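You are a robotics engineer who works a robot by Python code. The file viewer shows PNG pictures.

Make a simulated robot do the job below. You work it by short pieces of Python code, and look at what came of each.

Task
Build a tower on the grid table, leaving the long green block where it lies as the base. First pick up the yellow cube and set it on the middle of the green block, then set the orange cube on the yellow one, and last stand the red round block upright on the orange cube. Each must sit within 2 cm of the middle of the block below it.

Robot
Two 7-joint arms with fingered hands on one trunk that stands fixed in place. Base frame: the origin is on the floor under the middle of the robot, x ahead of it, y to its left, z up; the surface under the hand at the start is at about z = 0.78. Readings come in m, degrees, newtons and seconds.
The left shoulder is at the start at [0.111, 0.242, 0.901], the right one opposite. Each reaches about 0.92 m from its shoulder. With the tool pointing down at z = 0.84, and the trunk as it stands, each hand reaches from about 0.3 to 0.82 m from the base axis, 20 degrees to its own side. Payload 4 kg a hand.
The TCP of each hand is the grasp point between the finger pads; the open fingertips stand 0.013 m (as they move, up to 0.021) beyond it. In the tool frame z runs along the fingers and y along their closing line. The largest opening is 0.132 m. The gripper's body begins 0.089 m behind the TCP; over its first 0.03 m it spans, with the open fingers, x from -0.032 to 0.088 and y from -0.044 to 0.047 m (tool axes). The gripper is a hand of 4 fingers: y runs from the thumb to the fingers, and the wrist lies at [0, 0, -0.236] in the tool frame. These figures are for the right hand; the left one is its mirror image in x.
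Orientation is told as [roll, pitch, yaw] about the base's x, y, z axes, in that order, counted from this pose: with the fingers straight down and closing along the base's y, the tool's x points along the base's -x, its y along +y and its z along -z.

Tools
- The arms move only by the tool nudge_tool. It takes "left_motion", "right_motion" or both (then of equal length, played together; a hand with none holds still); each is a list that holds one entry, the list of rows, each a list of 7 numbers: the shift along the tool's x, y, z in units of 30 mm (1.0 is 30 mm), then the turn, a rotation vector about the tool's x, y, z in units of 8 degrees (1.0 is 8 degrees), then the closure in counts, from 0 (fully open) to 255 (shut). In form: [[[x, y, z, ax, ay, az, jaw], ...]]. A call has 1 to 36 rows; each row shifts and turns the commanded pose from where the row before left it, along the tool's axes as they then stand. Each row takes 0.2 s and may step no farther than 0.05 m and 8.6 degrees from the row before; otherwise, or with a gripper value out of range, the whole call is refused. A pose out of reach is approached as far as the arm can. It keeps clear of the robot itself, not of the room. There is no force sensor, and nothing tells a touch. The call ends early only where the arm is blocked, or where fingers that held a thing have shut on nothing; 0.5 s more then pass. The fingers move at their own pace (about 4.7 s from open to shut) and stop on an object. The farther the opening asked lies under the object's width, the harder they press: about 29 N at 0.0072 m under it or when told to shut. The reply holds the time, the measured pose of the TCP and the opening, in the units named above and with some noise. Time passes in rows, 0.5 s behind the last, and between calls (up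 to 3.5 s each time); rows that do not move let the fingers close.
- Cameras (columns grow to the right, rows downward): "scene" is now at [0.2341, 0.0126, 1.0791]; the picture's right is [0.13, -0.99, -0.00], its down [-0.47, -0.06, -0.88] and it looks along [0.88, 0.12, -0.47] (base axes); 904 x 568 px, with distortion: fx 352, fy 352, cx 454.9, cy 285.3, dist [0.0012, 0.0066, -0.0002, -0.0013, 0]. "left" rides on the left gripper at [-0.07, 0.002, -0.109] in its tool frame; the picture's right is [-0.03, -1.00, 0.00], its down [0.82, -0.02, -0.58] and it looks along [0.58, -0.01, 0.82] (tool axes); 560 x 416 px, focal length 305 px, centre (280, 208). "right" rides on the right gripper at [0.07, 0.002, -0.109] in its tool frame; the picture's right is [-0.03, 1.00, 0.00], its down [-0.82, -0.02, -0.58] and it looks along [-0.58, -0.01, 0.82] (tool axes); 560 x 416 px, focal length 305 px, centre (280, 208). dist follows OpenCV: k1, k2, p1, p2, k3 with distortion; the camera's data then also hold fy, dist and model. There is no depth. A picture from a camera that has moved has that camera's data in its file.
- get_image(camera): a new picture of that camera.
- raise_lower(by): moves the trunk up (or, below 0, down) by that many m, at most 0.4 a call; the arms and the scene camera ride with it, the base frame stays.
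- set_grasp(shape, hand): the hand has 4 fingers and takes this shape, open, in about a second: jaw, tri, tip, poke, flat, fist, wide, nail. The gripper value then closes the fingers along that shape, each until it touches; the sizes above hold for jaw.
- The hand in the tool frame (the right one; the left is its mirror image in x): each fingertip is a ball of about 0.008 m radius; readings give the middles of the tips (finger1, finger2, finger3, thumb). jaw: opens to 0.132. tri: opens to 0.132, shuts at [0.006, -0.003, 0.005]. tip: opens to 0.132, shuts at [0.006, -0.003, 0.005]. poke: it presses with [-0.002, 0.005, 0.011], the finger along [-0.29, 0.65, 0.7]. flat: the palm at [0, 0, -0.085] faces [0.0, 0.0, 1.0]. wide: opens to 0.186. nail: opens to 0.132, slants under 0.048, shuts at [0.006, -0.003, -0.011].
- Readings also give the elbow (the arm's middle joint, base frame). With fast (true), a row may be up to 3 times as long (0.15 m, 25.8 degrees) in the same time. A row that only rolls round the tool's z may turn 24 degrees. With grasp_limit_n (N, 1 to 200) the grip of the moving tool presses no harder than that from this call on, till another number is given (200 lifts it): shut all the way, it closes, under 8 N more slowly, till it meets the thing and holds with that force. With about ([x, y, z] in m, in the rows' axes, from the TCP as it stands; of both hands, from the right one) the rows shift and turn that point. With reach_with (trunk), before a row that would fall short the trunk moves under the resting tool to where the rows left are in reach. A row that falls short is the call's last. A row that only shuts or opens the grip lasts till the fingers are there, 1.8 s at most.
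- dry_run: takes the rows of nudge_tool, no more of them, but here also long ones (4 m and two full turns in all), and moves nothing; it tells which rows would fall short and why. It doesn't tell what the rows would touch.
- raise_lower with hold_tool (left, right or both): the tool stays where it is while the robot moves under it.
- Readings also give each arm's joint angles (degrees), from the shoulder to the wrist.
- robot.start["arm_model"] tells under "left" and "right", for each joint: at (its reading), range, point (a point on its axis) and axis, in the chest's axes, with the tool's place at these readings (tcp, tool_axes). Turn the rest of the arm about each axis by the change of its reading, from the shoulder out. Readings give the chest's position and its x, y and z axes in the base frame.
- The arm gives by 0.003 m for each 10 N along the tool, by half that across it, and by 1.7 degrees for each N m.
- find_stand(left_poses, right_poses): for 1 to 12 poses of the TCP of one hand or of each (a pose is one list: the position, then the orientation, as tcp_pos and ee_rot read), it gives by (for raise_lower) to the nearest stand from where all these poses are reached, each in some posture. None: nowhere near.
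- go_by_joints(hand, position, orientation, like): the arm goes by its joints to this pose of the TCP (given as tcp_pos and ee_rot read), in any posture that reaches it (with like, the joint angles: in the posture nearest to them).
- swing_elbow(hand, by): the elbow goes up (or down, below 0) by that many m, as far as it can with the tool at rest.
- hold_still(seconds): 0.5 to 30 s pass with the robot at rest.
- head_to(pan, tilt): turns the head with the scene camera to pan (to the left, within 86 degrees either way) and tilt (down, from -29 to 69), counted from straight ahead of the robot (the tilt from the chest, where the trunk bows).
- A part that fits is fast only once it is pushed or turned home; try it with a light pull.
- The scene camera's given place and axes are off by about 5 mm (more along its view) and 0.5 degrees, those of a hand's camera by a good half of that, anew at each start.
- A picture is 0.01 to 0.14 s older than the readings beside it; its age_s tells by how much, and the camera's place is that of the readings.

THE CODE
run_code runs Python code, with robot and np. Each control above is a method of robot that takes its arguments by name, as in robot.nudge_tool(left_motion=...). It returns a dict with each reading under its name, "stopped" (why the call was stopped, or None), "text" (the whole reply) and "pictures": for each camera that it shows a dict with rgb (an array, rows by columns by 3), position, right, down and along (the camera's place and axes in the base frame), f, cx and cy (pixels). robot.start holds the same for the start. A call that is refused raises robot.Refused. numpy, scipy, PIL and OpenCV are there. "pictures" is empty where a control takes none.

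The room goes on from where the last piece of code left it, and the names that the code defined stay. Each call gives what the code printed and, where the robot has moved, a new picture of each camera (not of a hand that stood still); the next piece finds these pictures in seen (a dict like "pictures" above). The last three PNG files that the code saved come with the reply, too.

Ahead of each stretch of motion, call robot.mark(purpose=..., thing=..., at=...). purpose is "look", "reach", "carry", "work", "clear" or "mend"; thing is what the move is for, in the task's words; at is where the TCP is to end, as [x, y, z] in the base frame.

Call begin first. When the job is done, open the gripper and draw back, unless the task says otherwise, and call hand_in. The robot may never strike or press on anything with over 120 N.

Request:
begin()

```text
The code runs in /workdir/runs/start0.
t: 0.0
left_tcp_pos: [0.4929, 0.2309, 1.0636]
left_ee_rot: [0.0, 0.1, 0.0]
left_gripper_width: 0.1318
left_shape: jaw
left_fingertips: [[-0.0172, 0.0737, 0.0051], [0.018, 0.0745, 0.0051], [0.0184, -0.0739, 0.0047], [-0.018, -0.0736, 0.0057]]
left_joint angles: [166.9, 37.1, -105.0, 82.2, -47.6, 115.2, -41.1]
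left_elbow: [0.2833, 0.4313, 1.145]
right_tcp_pos: [0.5056, -0.2022, 0.9946]
right_ee_rot: [0.0, 0.1, 0.0]
right_gripper_width: 0.1319
right_shape: jaw
right_fingertips: [[0.0181, 0.0741, 0.0053], [-0.0177, 0.074, 0.0043], [-0.0185, -0.0742, 0.0056], [0.018, -0.0741, 0.0045]]
right_joint angles: [147.9, 39.4, -85.4, 92.4, 122.3, -115.2, -28.5]
right_elbow: [0.3431, -0.4437, 1.0793]
trunk travel left (down, up): [-0.134, 0.622]
chest position: [0.093, -0.0001, 0.9073]
chest axes: [[0.9341, 0.0, -0.3571], [0.0, 1.0, 0.0], [0.3571, 0.0, 0.9341]]
head pan, tilt: [7.6, 27.9]
at 0 s; pictures: scene, right, left
```

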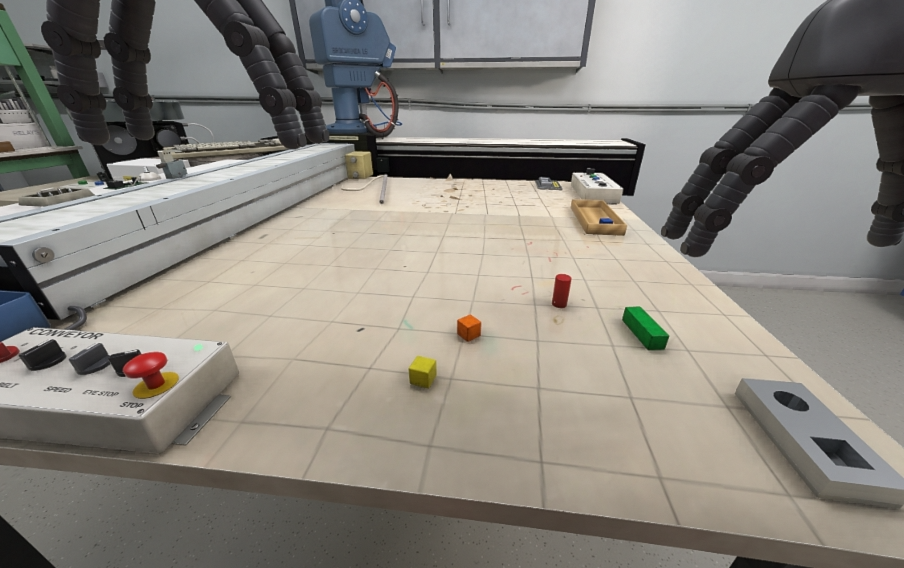

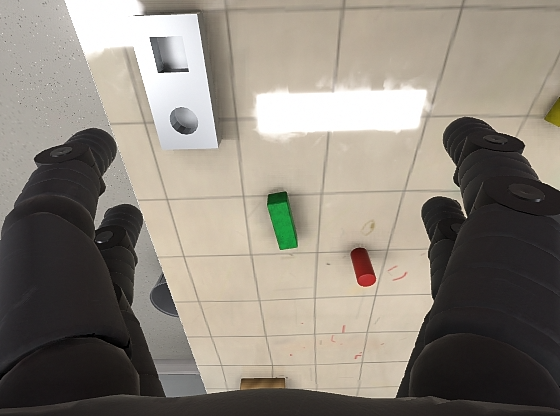

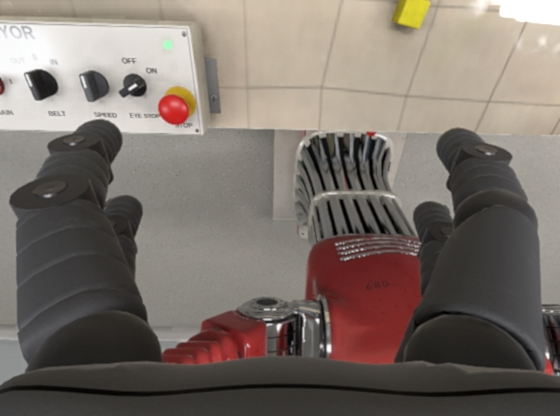

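```python
import cv2
from PIL import Image
S=robot.start
print(S.keys())
for k,p in S['pictures'].items():
    print(k,{a:(b if a!='rgb' else b.shape) for a,b in p.items()})
print(S['arm_model'])
def crop(p,box,scale,name):
    im=Image.fromarray(p['rgb']).crop(box)
    im=im.resize((im.width*scale,im.height*scale),Image.BICUBIC); im.save(name)
crop(S['pictures']['scene'],(395,260,685,400),5,'a.png')
crop(S['pictures']['right'],(240,170,400,300),7,'b.png')
```

```text
dict_keys(['stopped', 'text', 't', 'left_tcp_pos', 'left_ee_rot', 'left_gripper_width', 'left_shape', 'left_fingertips', 'left_joint angles', 'left_elbow', 'right_tcp_pos', 'right_ee_rot', 'right_gripper_width', 'right_shape', 'right_fingertips', 'right_joint angles', 'right_elbow', 'trunk travel left (down, up)', 'chest position', 'chest axes', 'head pan, tilt', 'pictures', 'arm_model'])
scene {'position': array([0.2341, 0.0126, 1.0791]), 'right': array([ 1.328e-01, -9.911e-01, -1.000e-04]), 'down': array([-0.4655, -0.0622, -0.8829]), 'along': array([ 0.875 ,  0.1173, -0.4696]), 'f': 352.0, 'cx': 454.9, 'cy': 285.3, 'fy': 352.0, 'dist': array([ 0.0012,  0.0066, -0.0002, -0.0013,  0.    ]), 'model': 'radial', 'age_s': 0.022, 'rgb': (568, 904, 3)}
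right {'position': array([ 0.4368, -0.1999,  1.1033]), 'right': array([2.570e-02, 9.997e-01, 2.000e-04]), 'down': array([ 0.8169, -0.0211,  0.5764]), 'along': array([ 0.5762, -0.0147, -0.8171]), 'f': 305.0, 'cx': 280.0, 'cy': 208.0, 'age_s': 0.038, 'rgb': (416, 560, 3)}
left {'position': array([0.562 , 0.231 , 1.1741]), 'right': array([ 2.620e-02, -9.997e-01,  6.000e-04]), 'down': array([-0.8156, -0.0211,  0.5782]), 'along': array([-0.578 , -0.0156, -0.8159]), 'f': 305.0, 'cx': 280.0, 'cy': 208.0, 'age_s': 0.03, 'rgb': (416, 560, 3)}
{'left': {'at': [166.94, 37.11, -104.99, 82.19, -47.63, 115.22, -41.13], 'range': [[-66.0, 170.0], [-23.0, 147.0], [-147.0, 147.0], [2.0, 144.0], [-164.0, 164.0], [-115.0, 115.0], [-172.0, 172.0]], 'point': [[0.0184, 0.1704, 0.0011], [0.0184, 0.2424, 0.0011], [0.0375, 0.3064, 0.0836], [0.0937, 0.432, 0.2916], [0.1397, 0.3825, 0.377], [0.2294, 0.2313, 0.5125], [0.249, 0.2313, 0.4612]], 'axis': [[0.0, -1.0, 0.0], [-0.9744, 0.0, 0.2249], [-0.1793, -0.6034, -0.777], [0.9061, 0.2063, -0.3693], [-0.404, 0.6811, -0.6106], [0.7035, 0.658, 0.2686], [-0.3569, 0.0002, 0.9342]], 'slides': [False, False, False, False, False, False, False], 'tcp': [0.3137, 0.2313, 0.2918], 'tool_axes': [[-0.9342, -0.0004, -0.3569], [-0.0003, 1.0, -0.0003], [0.3569, -0.0002, -0.9342]]}, 'right': {'at': [147.91, 39.42, -85.4, 92.35, 122.28, -115.22, -28.48], 'range': [[-66.0, 170.0], [-23.0, 147.0], [-147.0, 147.0], [2.0, 144.0], [-164.0, 164.0], [-115.0, 115.0], [-172.0, 172.0]], 'point': [[0.0184, -0.1704, 0.0011], [0.0184, -0.2424, 0.0011], [0.0619, -0.3098, 0.0706], [0.1715, -0.4432, 0.2506], [0.2107, -0.3787, 0.3292], [0.2663, -0.2021, 0.4516], [0.2859, -0.2021, 0.4003]], 'axis': [[0.0, -1.0, 0.0], [0.8479, 0.0, -0.5302], [0.4096, -0.635, 0.655], [-0.8721, -0.0619, 0.4854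], [0.2506, 0.7955, 0.5518], [0.8211, -0.4766, 0.3142], [0.3572, -0.0003, -0.934]], 'slides': [False, False, False, False, False, False, False], 'tcp': [0.3507, -0.2022, 0.2309], 'tool_axes': [[-0.934, -0.0002, -0.3572], [-0.0001, 1.0, -0.0004], [0.3572, -0.0003, -0.934]]}}
at 0 s; pictures: a.png, b.png
```

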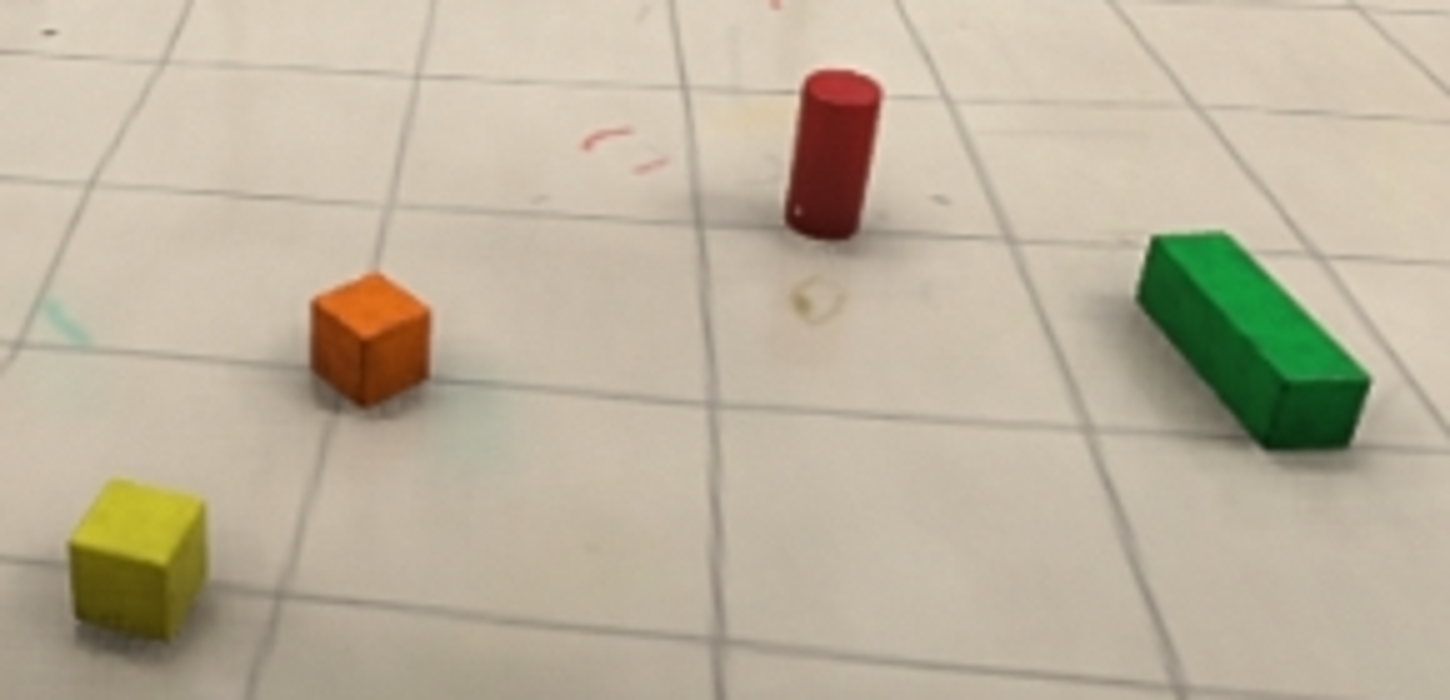

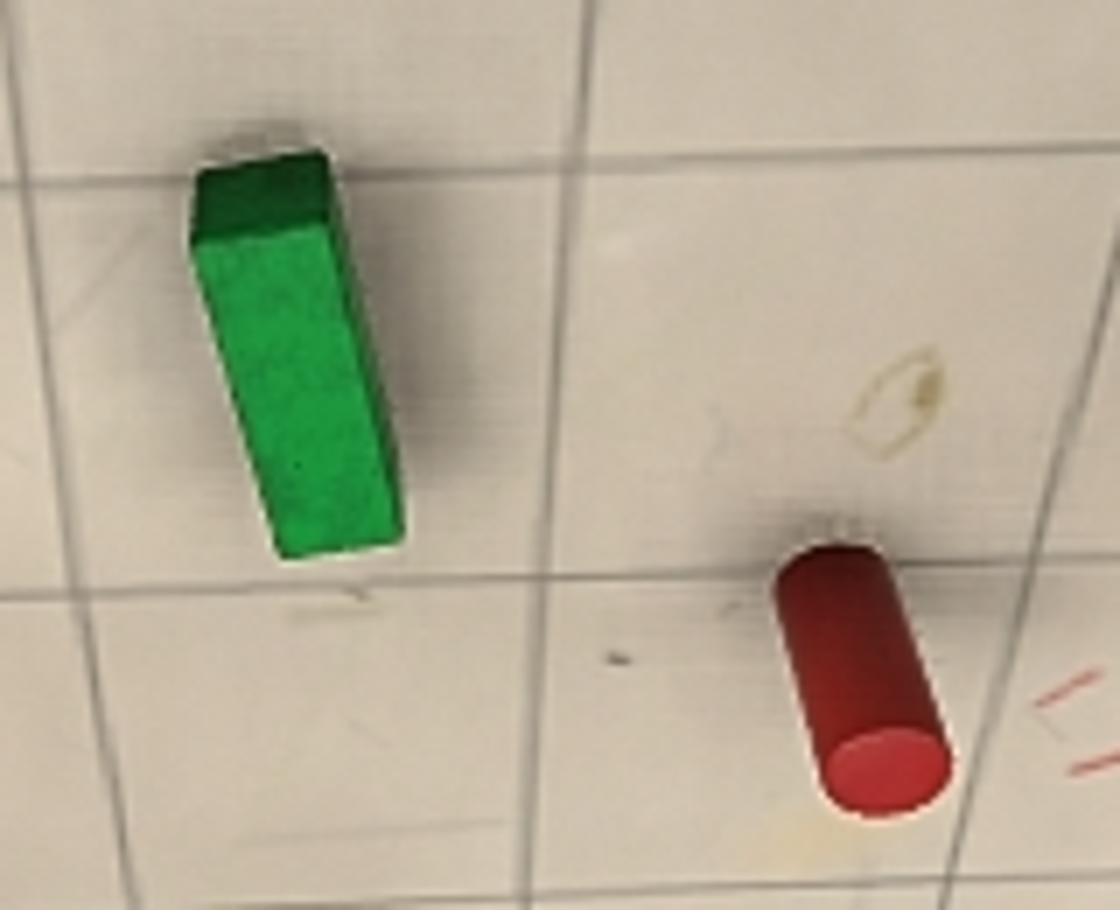

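```python
np.set_printoptions(precision=4,suppress=True)
def ray(p,u,v):
    if 'dist' in p:
        K=np.array([[p['f'],0,p['cx']],[0,p['fy'],p['cy']],[0,0,1.]])
        x,y=cv2.undistortPoints(np.array([[[u,v]]],float),K,np.array(p['dist']))[0,0]
    else:
        x,y=(u-p['cx'])/p['f'],(v-p['cy'])/p['f']
    d=np.array(p['along'])+x*np.array(p['right'])+y*np.array(p['down'])
    return np.array(p['position']),d/np.linalg.norm(d)
def onz(p,u,v,z):
    o,d=ray(p,u,v); return o+d*(z-o[2])/d[2]
def tri(rs):
    A=np.zeros((3,3));b=np.zeros(3)
    for o,d in rs:
        M=np.eye(3)-np.outer(d,d);A+=M;b+=M@o
    x=np.linalg.solve(A,b)
    return x,[round(float(np.linalg.norm(np.cross(x-o,d))),4) for o,d in rs]
def proj(p,X):
    X=np.atleast_2d(X)-np.array(p['position'])
    x=X@p['right']/(X@p['along']);y=X@p['down']/(X@p['along'])
    if 'dist' in p:
        k1,k2,p1,p2,k3=p['dist'];r2=x*x+y*y;c=1+k1*r2+k2*r2*r2+k3*r2**3
        x,y=x*c+2*p1*x*y+p2*(r2+2*x*x),y*c+p1*(r2+2*y*y)+2*p2*x*y
    return np.stack([p['cx']+p['f']*x,p['cy']+p.get('fy',p['f'])*y],1)
sc,rc,lc=[S['pictures'][k] for k in('scene','right','left')]
a=lambda X,Y:(395+X/5,260+Y/5)
b=lambda X,Y:(240+X/7,170+Y/7)
pairs={'g near L top':(a(1284,380),b(330,222)),'g near R top':(a(1371,377),b(192,243)),'g far L top':(a(1151,236),b(403,541)),'g far R top':(a(1225,231),b(280,560)),
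'g near L bot':(a(1266,449),b(325,149)),'g near R bot':(a(1350,447),b(198,171)),'red top':(a(843,88),b(887,772)),
'grid1':(a(1090,430),b(572,166)),'grid2':(a(1010,240),b(545,577)),'grid3':(a(701,224),b(1035,560))}
for k,(s,r) in pairs.items(): print(k,*tri([ray(sc,*s),ray(rc,*r)]))
for n,pts,z in [('ytop',[(68,542),(117,478),(206,495),(166,563)],.805),('ybot',[(76,620),(169,641),(208,570)],.78),('otop',[(311,302),(375,272),(431,307),(364,338)],.805),('obot',[(312,372),(364,407),(430,375)],.78)]:
    print(n,[onz(sc,*a(*q),z) for q in pts])
crop(lc,(370,0,460,60),10,'c.png')
crop(rc,(500,80,560,140),10,'d.png')
```

```text
g near L top [ 0.642  -0.1955  0.8018] [0.0016, 0.0016]
g near R top [ 0.6461 -0.219   0.8017] [0.002, 0.002]
g far L top [ 0.7169 -0.1828  0.7999] [0.0011, 0.0011]
g far R top [ 0.7219 -0.2061  0.7999] [0.0018, 0.0018]
g near L bot [ 0.6409 -0.196   0.7799] [0.0016, 0.0016]
g near R bot [ 0.6451 -0.2189  0.7797] [0.0016, 0.0016]
red top [ 0.7524 -0.0925  0.8271] [0.0001, 0.0001]
grid1 [ 0.6462 -0.1518  0.7782] [0.001, 0.001]
grid2 [ 0.748  -0.1522  0.7773] [0.0006, 0.0006]
grid3 [ 0.7433 -0.0524  0.779 ] [0.0002, 0.0002]
ytop [array([0.5364, 0.1067, 0.805 ]), array([0.5602, 0.1007, 0.805 ]), array([0.5568, 0.0783, 0.805 ]), array([0.5325, 0.083 , 0.805 ])]
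ybot [array([0.5376, 0.1067, 0.78  ]), array([0.5338, 0.0835, 0.78  ]), array([0.5586, 0.0788, 0.78  ])]
otop [array([0.6418, 0.064 , 0.805 ]), array([0.6595, 0.0478, 0.805 ]), array([0.6437, 0.0306, 0.805 ]), array([0.6264, 0.0476, 0.805 ])]
obot [array([0.6433, 0.0638, 0.78  ]), array([0.6289, 0.0474, 0.78  ]), array([0.6463, 0.0302, 0.78  ])]
at 0 s; pictures: c.png, d.png
```

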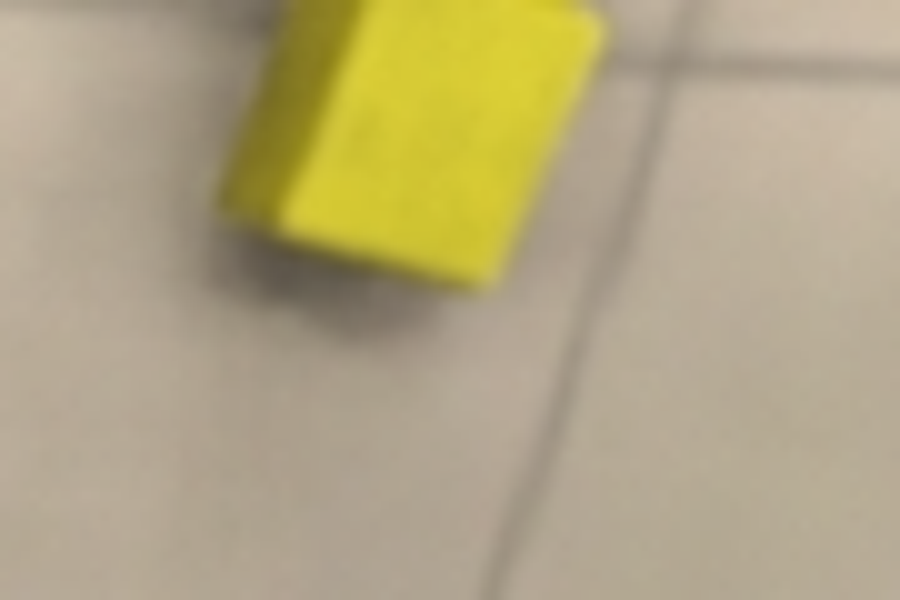

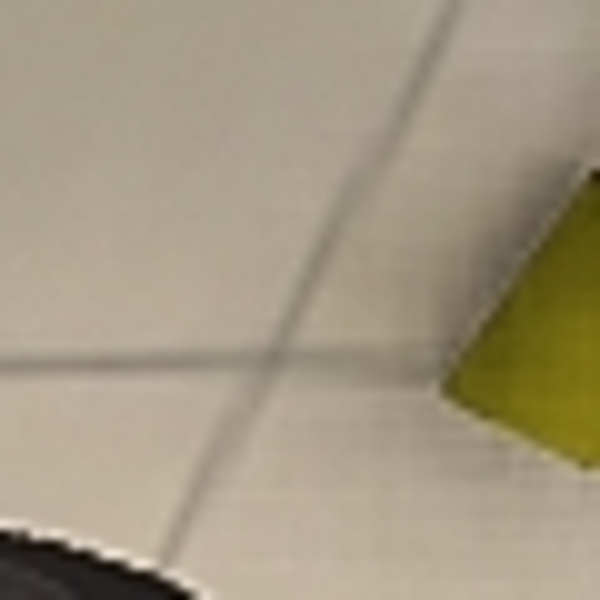

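```python
c=lambda X,Y:(370+X/10,Y/10)
d=lambda X,Y:(500+X/10,80+Y/10)
print(tri([ray(sc,*a(68,542)),ray(lc,*c(278,232))]))
print(tri([ray(sc,*a(166,563)),ray(lc,*c(494,287))]))
print(tri([ray(sc,*a(206,495)),ray(lc,*c(608,22))]))
print(tri([ray(sc,*a(208,570)),ray(rc,*d(440,392))]))
print('grid',tri([ray(sc,*a(279,593)),ray(rc,*d(277,360)),ray(lc,*c(668,62))]))
from scipy.spatial.transform import Rotation as Rot, Slerp
from scipy.interpolate import PchipInterpolator, CubicSpline
R0=np.diag([-1.,1,-1])
def Rof(rpy): return Rot.from_euler('xyz',rpy,degrees=True).as_matrix()@R0
def rows_from(p0,R_0,poses):
    rows=[];p=np.array(p0,float);R=R_0
    for q,Rq,j in poses:
        rows.append([*map(float,R.T@(q-p)/0.03),*map(float,np.degrees(Rot.from_matrix(R.T@Rq).as_rotvec())/8),float(j)])
        p,R=np.array(q),Rq
    return rows
def bez(P,t):
    P=[np.array(x,float) for x in P]
    while len(P)>1: P=[(1-t)*P[i]+t*P[i+1] for i in range(len(P)-1)]
    return P[0]
def curve(P,rpy0,rpy1,j0,j1,n,turn=(0,1),jw=(0,1)):
    ts=np.linspace(0,1,400);pts=np.array([bez(P,t) for t in ts])
    L=np.r_[0,np.cumsum(np.linalg.norm(np.diff(pts,axis=0),axis=1))]
    out=[]
    for i in range(1,n+1):
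        u=i/n;s=0.5-0.5*np.cos(np.pi*u); s=0.8*s+0.2*u
        q=bez(P,np.interp(s*L[-1],L,ts)) if L[-1]>1e-9 else np.array(P[-1],float)
        w=np.clip((u-turn[0])/(turn[1]-turn[0]),0,1); w=0.6*(0.5-0.5*np.cos(np.pi*w))+0.4*w
        wj=np.clip((u-jw[0])/(jw[1]-jw[0]),0,1)
        out.append((q,Rof(np.array(rpy0)*(1-w)+np.array(rpy1)*w),round(j0+(j1-j0)*wj)))
    return out
p0=np.array(S['right_tcp_pos']);r0=[0,0,0]
Y=np.array([0.547,0.092]);G=np.array([0.6817,-0.2009]);O=np.array([0.644,0.047]);RD=np.array([0.7524,-0.0925])
way=[([*Y,.86],-11),([*Y,.798],-11),([*Y,.86],-11),([*G,.86],9.6),([*G,.823],9.6),([*G,.88],9.6),([*O,.86],46),([*O,.798],46),([*O,.88],46),([*G,.89],9.6),([*G,.85],9.6),([*G,.9],9.6),([*RD,.9],9.6),([*RD,.815],9.6),([*RD,.92],9.6),([*G,.92],9.6),([*G,.89],9.6),([*G,.98],9.6)]
rows=rows_from(p0,Rof(r0),[(np.array(q),Rof([0,0,y]),100) for q,y in way])
r=robot.dry_run(right_motion=[rows]);print(r['text'])
```

```text
(array([0.5385, 0.1073, 0.8031]), [0.0001, 0.0001])
(array([0.5342, 0.0834, 0.8034]), [0.0, 0.0])
(array([0.5576, 0.0787, 0.8042]), [0.0002, 0.0002])
(array([0.5537, 0.0777, 0.7844]), [0.0001, 0.0001])
grid (array([0.5525, 0.0613, 0.7802]), [0.001, 0.0016, 0.0013])
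right hand would fall short: row 13, 15 (row 13: the arm is stretched; short by 0.022 m and 0.0 degrees; another posture of the arm reaches the last pose; with reach_with the robot looks for a place from which the rows are in reach)
right fingertips at the last pose, as now bent (base frame): [[0.65, -0.131, 0.977], [0.685, -0.125, 0.977], [0.71, -0.271, 0.977], [0.675, -0.277, 0.977]]
at 0 s; pictures: scene
```

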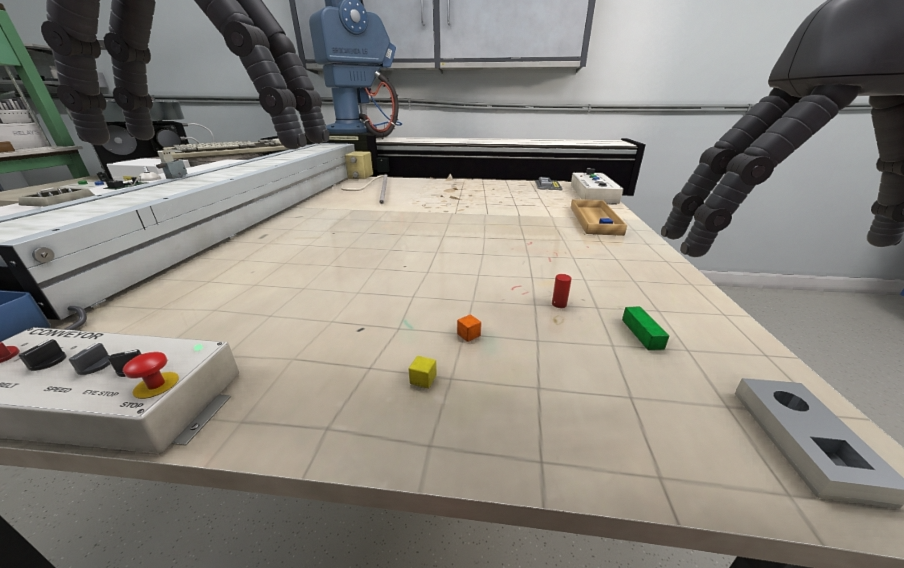

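```python
for pit in (-8,-12,-16):
    w2=[(q,[0,pit if i>=12 else 0,y]) for i,(q,y) in enumerate(way)]
    rows=rows_from(p0,Rof(r0),[(np.array(q),Rof(y),100) for q,y in w2])
    print(pit,Rof([0,pit,0])[:,2],robot.dry_run(right_motion=[rows])['text'])
r=robot.find_stand(right_poses=[[*map(float,q),0,0,y] for q,y in [way[i] for i in (0,1,4,7,8,12,13,14,15,17)]]);print(r['text'])
```

```text
-8 [ 0.1392  0.     -0.9903] every row is in reach
right fingertips at the last pose, as now bent (base frame): [[0.651, -0.131, 0.974], [0.686, -0.125, 0.979], [0.711, -0.271, 0.979], [0.675, -0.277, 0.974]]
-12 [ 0.2079  0.     -0.9781] every row is in reach
right fingertips at the last pose, as now bent (base frame): [[0.651, -0.131, 0.973], [0.686, -0.125, 0.981], [0.711, -0.271, 0.981], [0.676, -0.277, 0.973]]
-16 [ 0.2756  0.     -0.9613] every row is in reach
right fingertips at the last pose, as now bent (base frame): [[0.652, -0.131, 0.972], [0.686, -0.125, 0.982], [0.711, -0.271, 0.982], [0.677, -0.276, 0.972]]
by: None
at 0 s; pictures: scene
```

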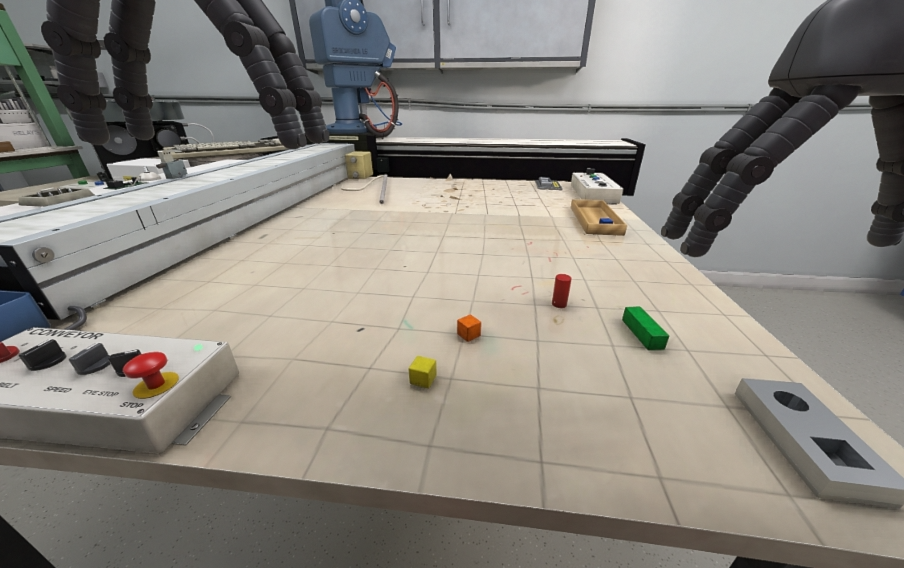

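```python
Y=np.array([0.5478,0.0925])
off=np.array([0.006,-0.003,0.005])
rY=[0,0,-11]
tgt=np.array([*Y,0.845])-Rof(rY)@off
robot.mark(purpose="reach",thing="yellow cube",at=[float(tgt[0]),float(tgt[1]),0.799])
r=robot.set_grasp(shape='tip',hand='right');print(r['text'])
st={'p':p0.copy(),'rpy':np.array([0,0.0,0]),'j':0}
def play(poses,rpy_end,**kw):
    rows=rows_from(st['p'],Rof(st['rpy']),poses)
    r=robot.nudge_tool(right_motion=[rows],**kw)
    st.update(p=np.array(poses[-1][0]),rpy=np.array(rpy_end,float),j=poses[-1][2],r=r)
    print('stopped',r['stopped'],'cmd',st['p'],st['rpy'])
    print('\n'.join(l for l in r['text'].split('\n') if not l.startswith('left')))
    return r
poses=curve([p0,tgt+[-0.005,-0.04,0.07],tgt],r0,rY,0,135,14)
r=play(poses,rY)
```

```text
t: 0.9
left_tcp_pos: [0.493, 0.2307, 1.064]
left_ee_rot: [0.0, 0.1, 0.0]
left_gripper_width: 0.1318
left_shape: jaw
left_fingertips: [[-0.0172, 0.0737, 0.0051], [0.018, 0.0745, 0.0051], [0.0184, -0.0739, 0.0047], [-0.018, -0.0736, 0.0057]]
left_joint angles: [166.9, 37.0, -105.0, 82.0, -47.6, 115.3, -41.2]
left_elbow: [0.2865, 0.4293, 1.1437]
right_tcp_pos: [0.5056, -0.2023, 0.9951]
right_ee_rot: [0.0, 0.1, 0.0]
right_gripper_width: 0.1319
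right_shape: tip
right_fingertips: [[0.0181, 0.0741, 0.0053], [-0.0177, 0.074, 0.0043], [-0.0185, -0.0742, 0.0056], [0.018, -0.0741, 0.0045]]
right_joint angles: [147.9, 39.4, -85.4, 92.2, 122.3, -115.3, -28.5]
right_elbow: [0.3431, -0.4437, 1.0793]
trunk travel left (down, up): [-0.134, 0.622]
chest position: [0.093, -0.0001, 0.9073]
chest axes: [[0.9341, 0.0, -0.3571], [0.0, 1.0, 0.0], [0.3571, 0.0, 0.9341]]
head pan, tilt: [7.6, 27.9]
stopped None cmd [0.5543 0.0943 0.85  ] [  0.   0. -11.]
t: 4.8
right_tcp_pos: [0.5515, 0.094, 0.8507]
right_ee_rot: [0.1, 0.1, -10.9]
right_gripper_width: 0.0617
right_shape: tip
right_fingertips: [[0.0177, 0.0389, 0.0059], [-0.0171, 0.0392, 0.0052], [-0.0176, -0.0393, 0.005], [0.018, -0.039, 0.005]]
right_joint angles: [137.0, -0.4, -94.3, 72.7, 116.4, -93.6, -6.2]
right_elbow: [0.4306, -0.2081, 1.0542]
right joints allow a turn about the tool's z of: [200.0, -170.0]
trunk travel left (down, up): [-0.134, 0.622]
chest position: [0.0929, -0.0001, 0.9075]
chest axes: [[0.9342, 0.0, -0.3568], [0.0, 1.0, 0.0], [0.3568, 0.0, 0.9342]]
head pan, tilt: [7.6, 27.9]
at 5 s; pictures: scene, right
```

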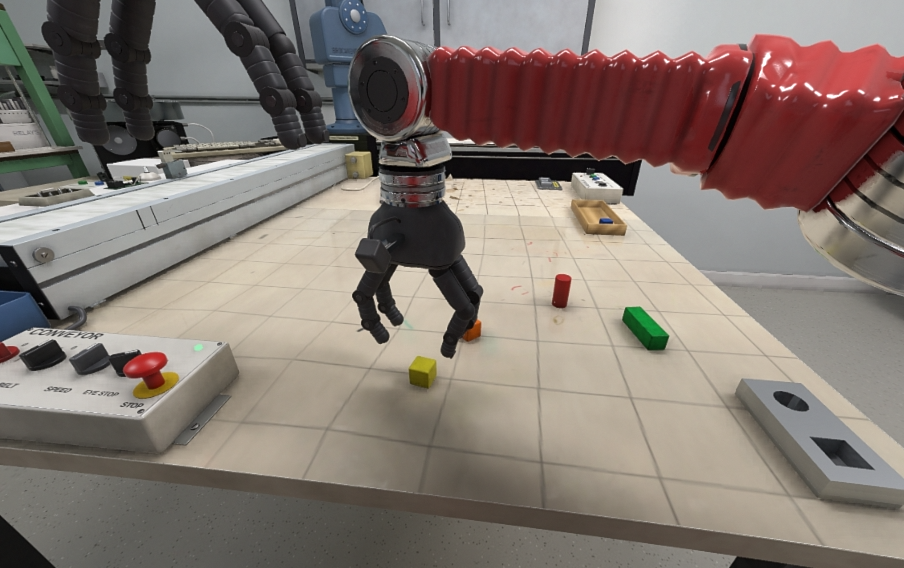

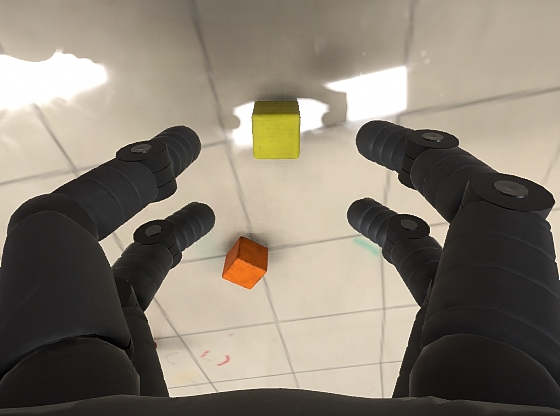

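```python
r=robot.get_image(camera='right');print(r['text'])
h1=r['pictures']['right'];s1=seen['scene']
print({k:v for k,v in h1.items() if k!='rgb'})
crop(h1,(235,85,315,175),10,'a.png')
crop(h1,(205,222,285,302),10,'b.png')
crop(s1,(340,250,500,400),6,'c.png')
```

```text
taken
{'position': array([0.4851, 0.1067, 0.96  ]), 'right': array([0.214 , 0.9768, 0.0041]), 'down': array([ 0.7984, -0.1774,  0.5753]), 'along': array([ 0.5627, -0.1199, -0.8179]), 'f': 305.0, 'cx': 280.0, 'cy': 208.0, 'age_s': 0.042}
at 5 s; pictures: a.png, b.png, c.png
```

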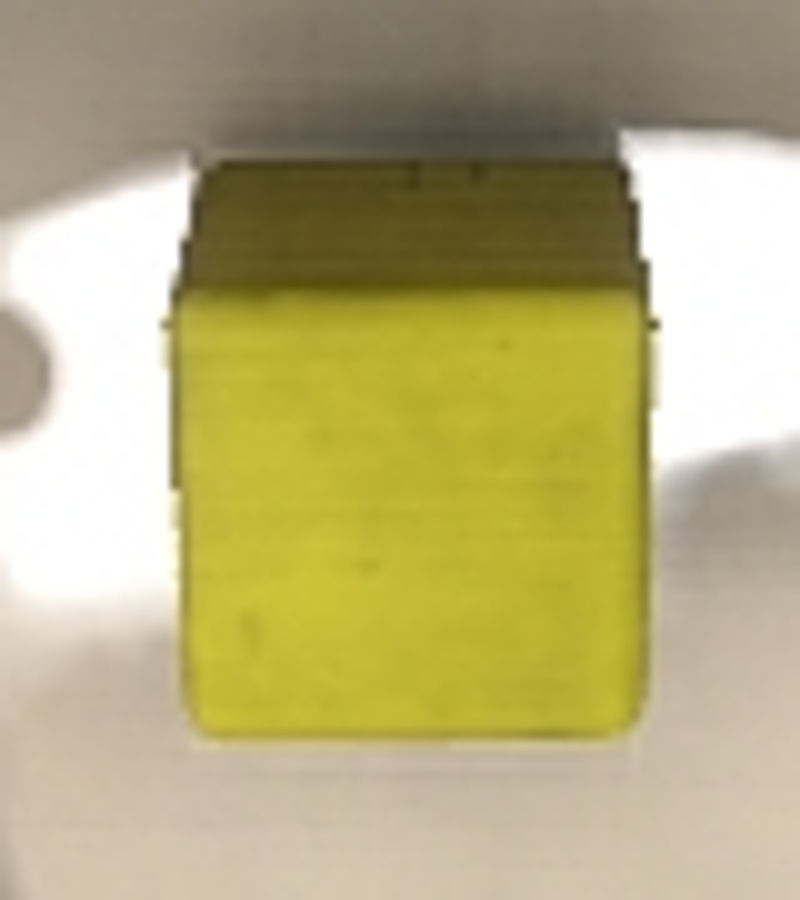

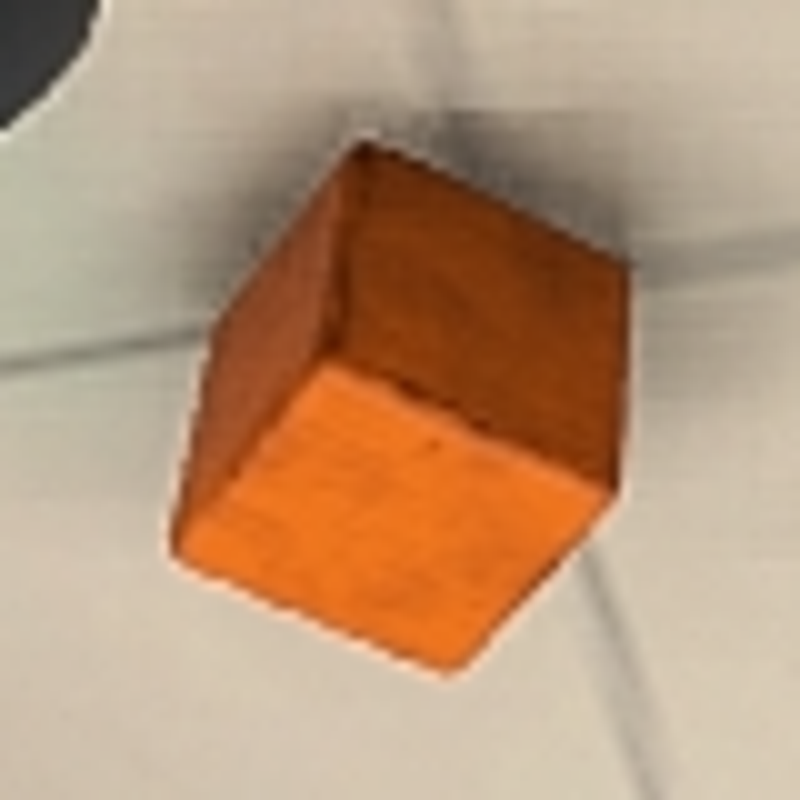

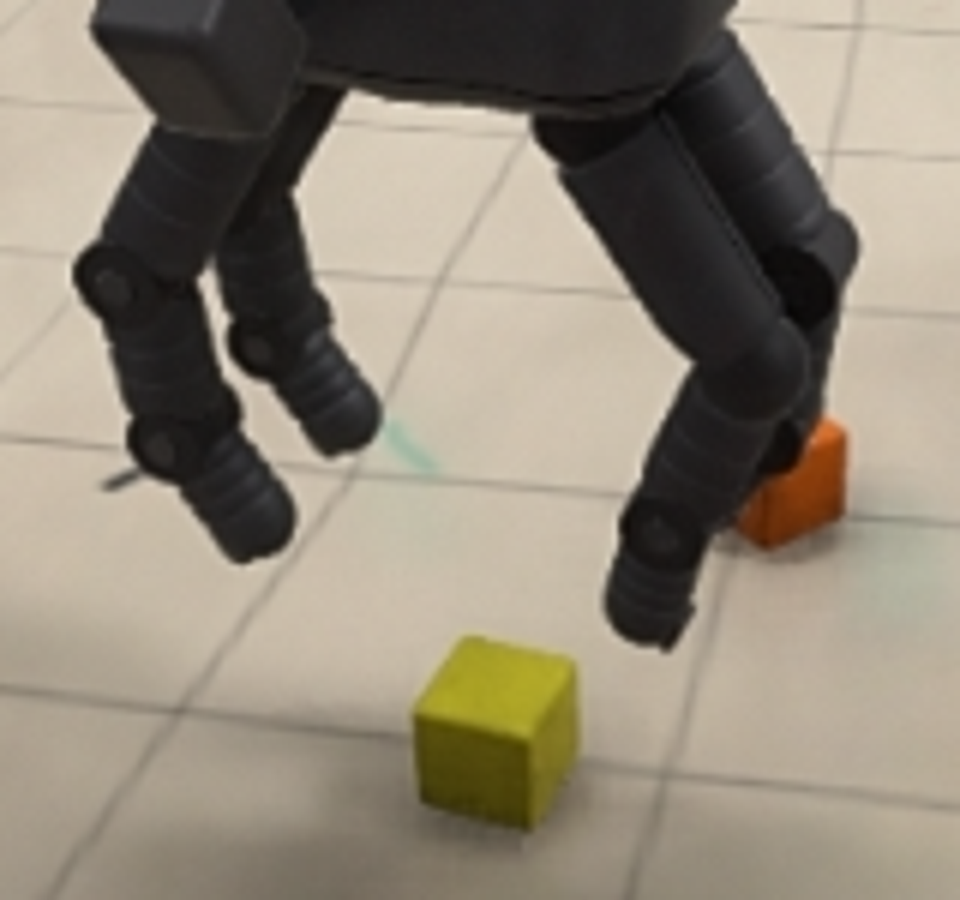

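```python
from scipy.optimize import least_squares
print({k:v for k,v in seen['right'].items() if k!='rgb'}); print(r.keys())
for i in range(3):
    q=robot.get_image(camera='right')['pictures']['right'];print(q['position'],q['along'],q['right'])
a1=lambda X,Y:(235+X/10,85+Y/10); b1=lambda X,Y:(205+X/10,222+Y/10)
def fitcube(obs,x0,fix=None):
    def full(x):
        x=np.array(x)
        for k,v in (fix or {}).items(): x[k]=v
        return x
    def res(x):
        cx,cy,z,yaw,s=full(x);R=Rot.from_euler('z',yaw,degrees=True).as_matrix()
        return np.concatenate([proj(p,np.array([cx,cy,z])+R@(np.array([k[0]/2,k[1]/2,k[2]])*s))[0]-uv for p,k,uv in obs])
    o=least_squares(res,x0,x_scale=[.01,.01,.01,5,.01]);return full(o.x),np.sqrt(np.mean(o.fun**2))
yh=[(h1,(-1,-1,1),a1(172,290)),(h1,(-1,1,1),a1(652,288)),(h1,(1,-1,1),a1(184,740)),(h1,(1,1,1),a1(647,738)),(h1,(-1,-1,0),a1(203,160)),(h1,(-1,1,0),a1(627,158))]
ys=[(sc,k,a(*uv)) for k,uv in [((-1,1,1),(68,542)),((1,1,1),(117,478)),((1,-1,1),(206,495)),((-1,-1,1),(166,563)),((-1,1,0),(76,620)),((-1,-1,0),(169,641)),((1,-1,0),(208,570))]]
yl=[(lc,(-1,1,1),c(278,232)),(lc,(-1,-1,1),c(494,287)),(lc,(1,-1,1),c(608,22))]
x0=[.548,.092,.78,-11,.025]
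print(fitcube(yh,x0,{2:.78}));print(fitcube(yh,x0,{4:.025}));print(fitcube(yh+ys,x0));print(fitcube(yh+ys+yl,x0))
oh=[(h1,(-1,-1,1),b1(170,555)),(h1,(-1,1,1),b1(328,358)),(h1,(1,1,1),b1(620,490)),(h1,(1,-1,1),b1(455,682)),(h1,(-1,1,0),b1(360,138)),(h1,(1,1,0),b1(632,262)),(h1,(-1,-1,0),b1(213,330))]
os_=[(sc,k,a(*uv)) for k,uv in [((1,1,1),(311,302)),((1,-1,1),(375,272)),((-1,-1,1),(431,307)),((-1,1,1),(364,338)),((1,1,0),(312,372)),((-1,1,0),(364,407)),((-1,-1,0),(430,375))]]
x0=[.644,.047,.78,46,.025]
print(fitcube(oh,x0,{2:.78}));print(fitcube(oh+os_,x0))
```

```text
{'position': array([0.4851, 0.1067, 0.96  ]), 'right': array([0.214 , 0.9768, 0.0041]), 'down': array([ 0.7984, -0.1774,  0.5753]), 'along': array([ 0.5627, -0.1199, -0.8179]), 'f': 305.0, 'cx': 280.0, 'cy': 208.0, 'age_s': 0.042}
dict_keys(['stopped', 'text', 'taken', 'pictures'])
[0.4851 0.1067 0.96  ] [ 0.5627 -0.1199 -0.8179] [0.214  0.9768 0.0041]
[0.4851 0.1067 0.96  ] [ 0.5627 -0.1199 -0.8179] [0.214  0.9768 0.0041]
[0.4851 0.1067 0.96  ] [ 0.5627 -0.1199 -0.8179] [0.214  0.9768 0.0041]
(array([  0.5464,   0.092 ,   0.78  , -12.2621,   0.0249]), np.float64(0.4918547567125491))
(array([  0.5466,   0.0919,   0.7794, -12.2621,   0.025 ]), np.float64(0.4918547567127622))
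(array([  0.5458,   0.0921,   0.7817, -12.0718,   0.0245]), np.float64(0.524232312565695))
(array([  0.5469,   0.0921,   0.7796, -11.7734,   0.0247]), np.float64(0.8831962891360281))
(array([ 0.645 ,  0.0454,  0.78  , 44.4626,  0.0244]), np.float64(0.21600223769992816))
(array([ 0.642 ,  0.0467,  0.7831, 44.8381,  0.0239]), np.float64(0.5157591976368325))
at 5 s; pictures: none, as the robot has not moved
```

```python
def camR(p): return np.stack([p['right'],p['down'],p['along']],1)
Rt0=Rof(S['right_ee_rot']);Rct=Rt0.T@camR(rc);pct=Rt0.T@(rc['position']-np.array(S['right_tcp_pos']));print(pct,Rct)
def toolpose(p):
    R=camR(p)@Rct.T;return p['position']-R@pct,Rot.from_matrix(R@R0).as_euler('xyz',degrees=True)
print(toolpose(h1))
print(st['r']['pictures'].keys())
if 'right' in st['r']['pictures']: print(toolpose(st['r']['pictures']['right']))
r=robot.dry_run(right_motion=[[[0,0,0,0,0,0,135]]]);print(r['text'])
```

```text
[ 0.069   0.0023 -0.1086] [[-0.0257 -0.8159 -0.5776]
 [ 0.9997 -0.0211 -0.0147]
 [-0.0002 -0.5778  0.8161]]
(array([0.5522, 0.0919, 0.8512]), array([  0.2266,   0.1696, -10.886 ]))
dict_keys([])
every row is in reach
right fingertips at the last pose, as now bent (base frame): [[0.542, 0.136, 0.846], [0.578, 0.129, 0.846], [0.563, 0.053, 0.846], [0.527, 0.06, 0.846]]
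at 5 s; pictures: scene
```

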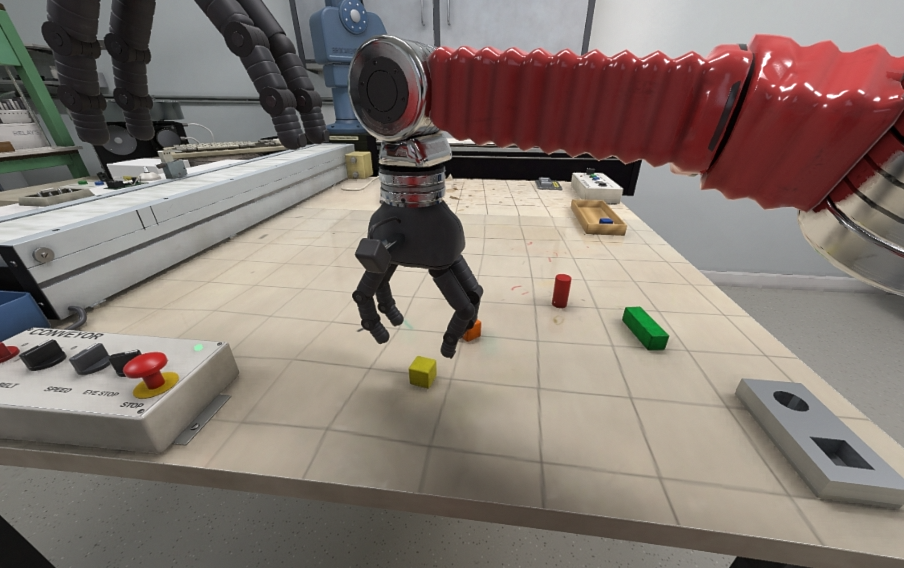

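```python
st['p']=np.array([0.5525,0.0940,0.8508])
Y=np.array([0.5465,0.0928]);rY=[0,0,-12]
near=np.array([0.018,0,0.005]);far=np.array([-0.018,0,0.005])
tgt=np.array([*Y,0.7945])-Rof(rY)@near
robot.mark(purpose="reach",thing="yellow cube",at=[float(x) for x in tgt])
poses=curve([st['p'],tgt+[0,0,0.03],tgt],st['rpy'],rY,135,180,7)
poses+=[(tgt,Rof(rY),222)]
r=play(poses,rY,grasp_limit_n=10)
```

```text
stopped None cmd [0.5641 0.0891 0.7995] [  0.   0. -12.]
t: 7.8
right_tcp_pos: [0.5643, 0.0898, 0.8013]
right_ee_rot: [0.1, 0.3, -11.9]
right_gripper_width: 0.0209
right_shape: tip
right_fingertips: [[0.0175, 0.0183, 0.0045], [-0.0186, 0.0072, 0.0005], [-0.018, -0.0061, 0.001], [0.0181, -0.0183, 0.0047]]
right_joint angles: [133.0, 0.5, -97.4, 74.9, 113.5, -89.1, -5.2]
right_elbow: [0.4429, -0.215, 1.0298]
right joints allow a turn about the tool's z of: [200.0, -170.0]
trunk travel left (down, up): [-0.134, 0.622]
chest position: [0.0929, -0.0001, 0.9078]
chest axes: [[0.9343, 0.0, -0.3565], [0.0, 1.0, 0.0], [0.3565, 0.0, 0.9343]]
head pan, tilt: [7.6, 27.9]
at 8 s; pictures: scene, right
```

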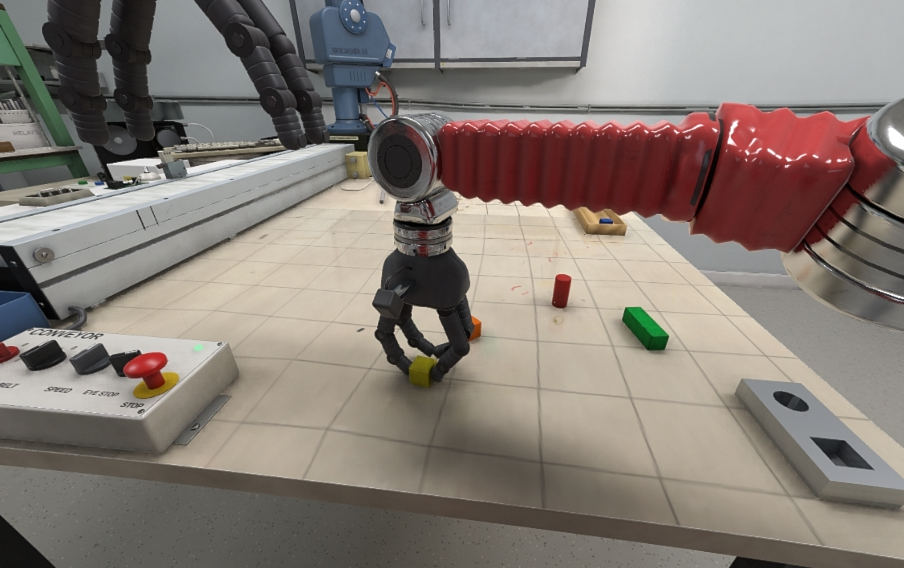

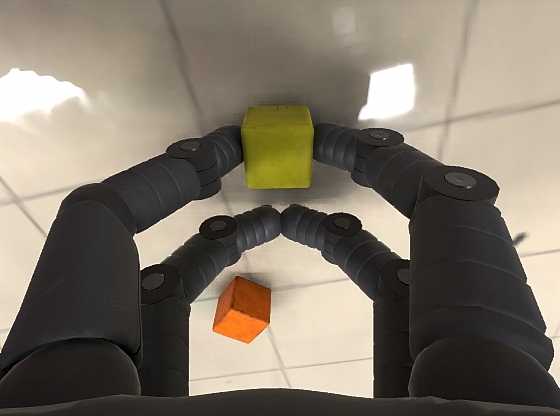

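```python
h2=seen['right'];crop(h2,(225,90,335,200),8,'a.png')
rG=[0,0,9.6]
tgt=np.array([*G,0.7945+0.025+0.022])-Rof(rG)@near
robot.mark(purpose="carry",thing="yellow cube",at=[float(tgt[0]),float(tgt[1]),0.826])
p=st['p']
poses=curve([p,p+[0,0,0.09],tgt+[-0.01,0.03,0.05],tgt],st['rpy'],rG,222,222,18,turn=(0.2,0.95))
r=play(poses,rG)
h3=robot.get_image(camera='right')['pictures']['right'];crop(h3,(200,40,360,260),5,'b.png')
```

```text
stopped None cmd [ 0.6994 -0.1979  0.8465] [0.  0.  9.6]
t: 11.8
right_tcp_pos: [0.6987, -0.1981, 0.8468]
right_ee_rot: [0.0, 0.1, 9.5]
right_gripper_width: 0.0197
right_shape: tip
right_fingertips: [[0.0175, 0.0183, 0.0045], [-0.0181, 0.0062, 0.0018], [-0.018, -0.0061, 0.001], [0.0181, -0.0183, 0.0047]]
right_joint angles: [132.0, 25.1, -97.4, 61.4, 105.9, -100.6, -63.0]
right_elbow: [0.4234, -0.368, 1.0196]
right joints allow a turn about the tool's z of: [240.0, -110.0]
trunk travel left (down, up): [-0.134, 0.622]
chest position: [0.0932, 0.0, 0.9071]
chest axes: [[0.9339, 0.0, -0.3575], [0.0, 1.0, -0.0001], [0.3575, 0.0001, 0.9339]]
head pan, tilt: [7.6, 27.9]
at 12 s; pictures: scene, right, a.png, b.png
```

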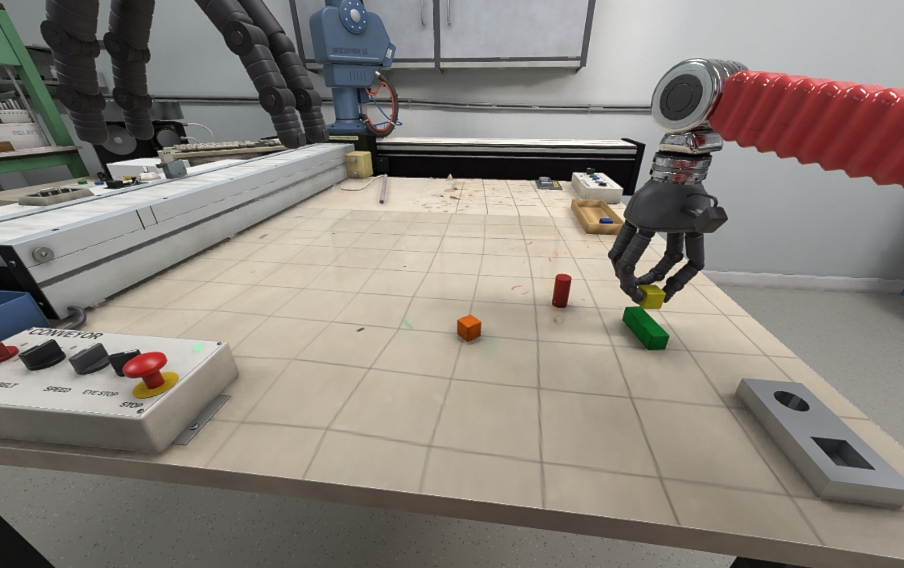

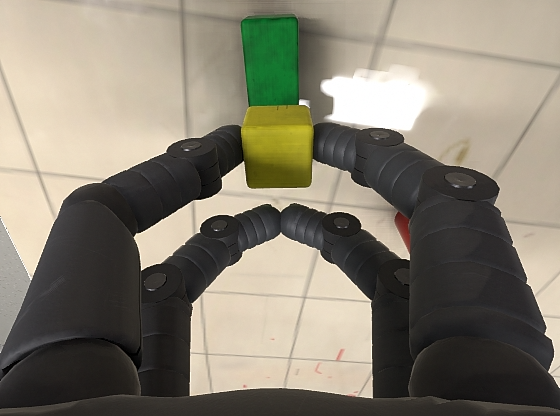

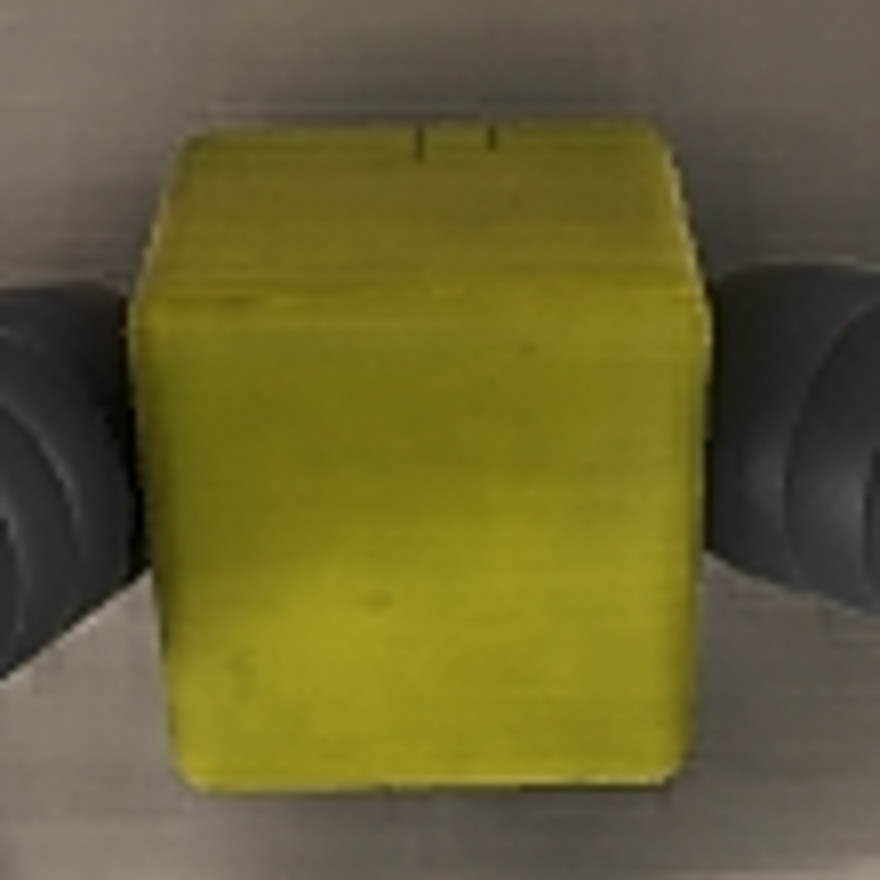

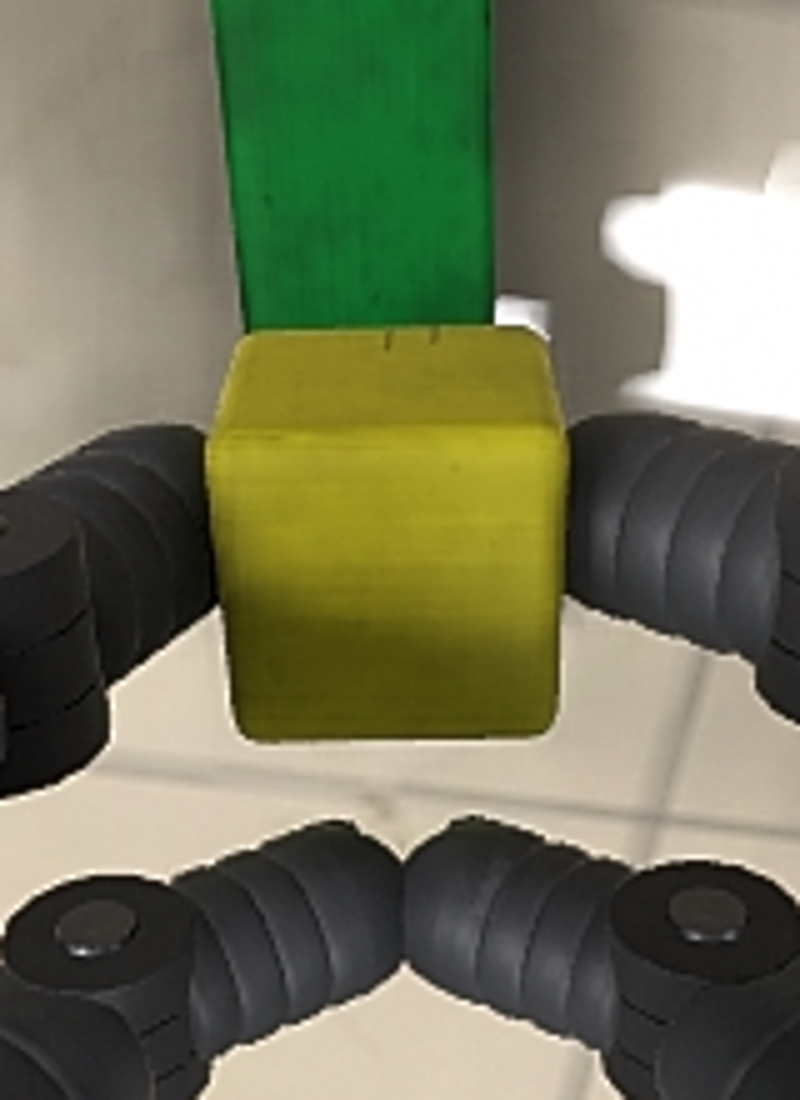

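```python
a2=lambda X,Y:(225+X/8,90+Y/8)
cor=[((-1,-1,1),(130,305)),((-1,1,1),(714,290)),((1,-1,1),(175,795)),((1,1,1),(692,785)),((-1,-1,0),(187,132)),((-1,1,0),(662,120))]
print('at grasp',fitcube([(h2,k,a2(*uv)) for k,uv in cor],[.547,.092,.78,-12,.025],{4:.0248}),toolpose(h2))
print('now',fitcube([(h3,k,a2(*uv)) for k,uv in cor],[.68,-.2,.826,10,.025],{4:.0248}),toolpose(h3))
crop(h3,(225,0,325,110),9,'a.png')
s3=seen['scene'];crop(s3,(600,265,700,360),10,'b.png')
im=h3['rgb'].astype(float);g=(im[...,1]-im[...,0])/(im[...,1]+im[...,0]+1)
for v in (25,40,60,80,100):
    u=np.where(g[v,220:330]>0.2)[0]+220
    A=onz(h3,u.min(),v+.5,.8045);B=onz(h3,u.max()+1,v+.5,.8045);print(v,u.min(),u.max(),(A+B)/2,np.linalg.norm(A-B))
```

```text
at grasp (array([  0.5464,   0.0938,   0.7825, -12.1531,   0.0248]), np.float64(0.36938077933793345)) (array([0.5647, 0.0894, 0.7999]), array([  0.0039,   0.4024, -11.9367]))
now (array([ 0.6805, -0.2026,  0.8293,  9.4134,  0.0248]), np.float64(0.40933227793155424)) (array([ 0.699 , -0.2   ,  0.8469]), array([-0.0974,  0.0076,  9.5912]))
25 241 297 [ 0.6428 -0.212   0.8045] 0.02428709984564186
40 242 297 [ 0.6483 -0.2111  0.8045] 0.024459136318560514
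60 244 298 [ 0.6561 -0.2095  0.8045] 0.024852837305218537
80 246 298 [ 0.6646 -0.2079  0.8045] 0.024806798991728607
100 248 298 [ 0.6736 -0.2063  0.8045] 0.02475734080452806
at 12 s; pictures: a.png, b.png
```

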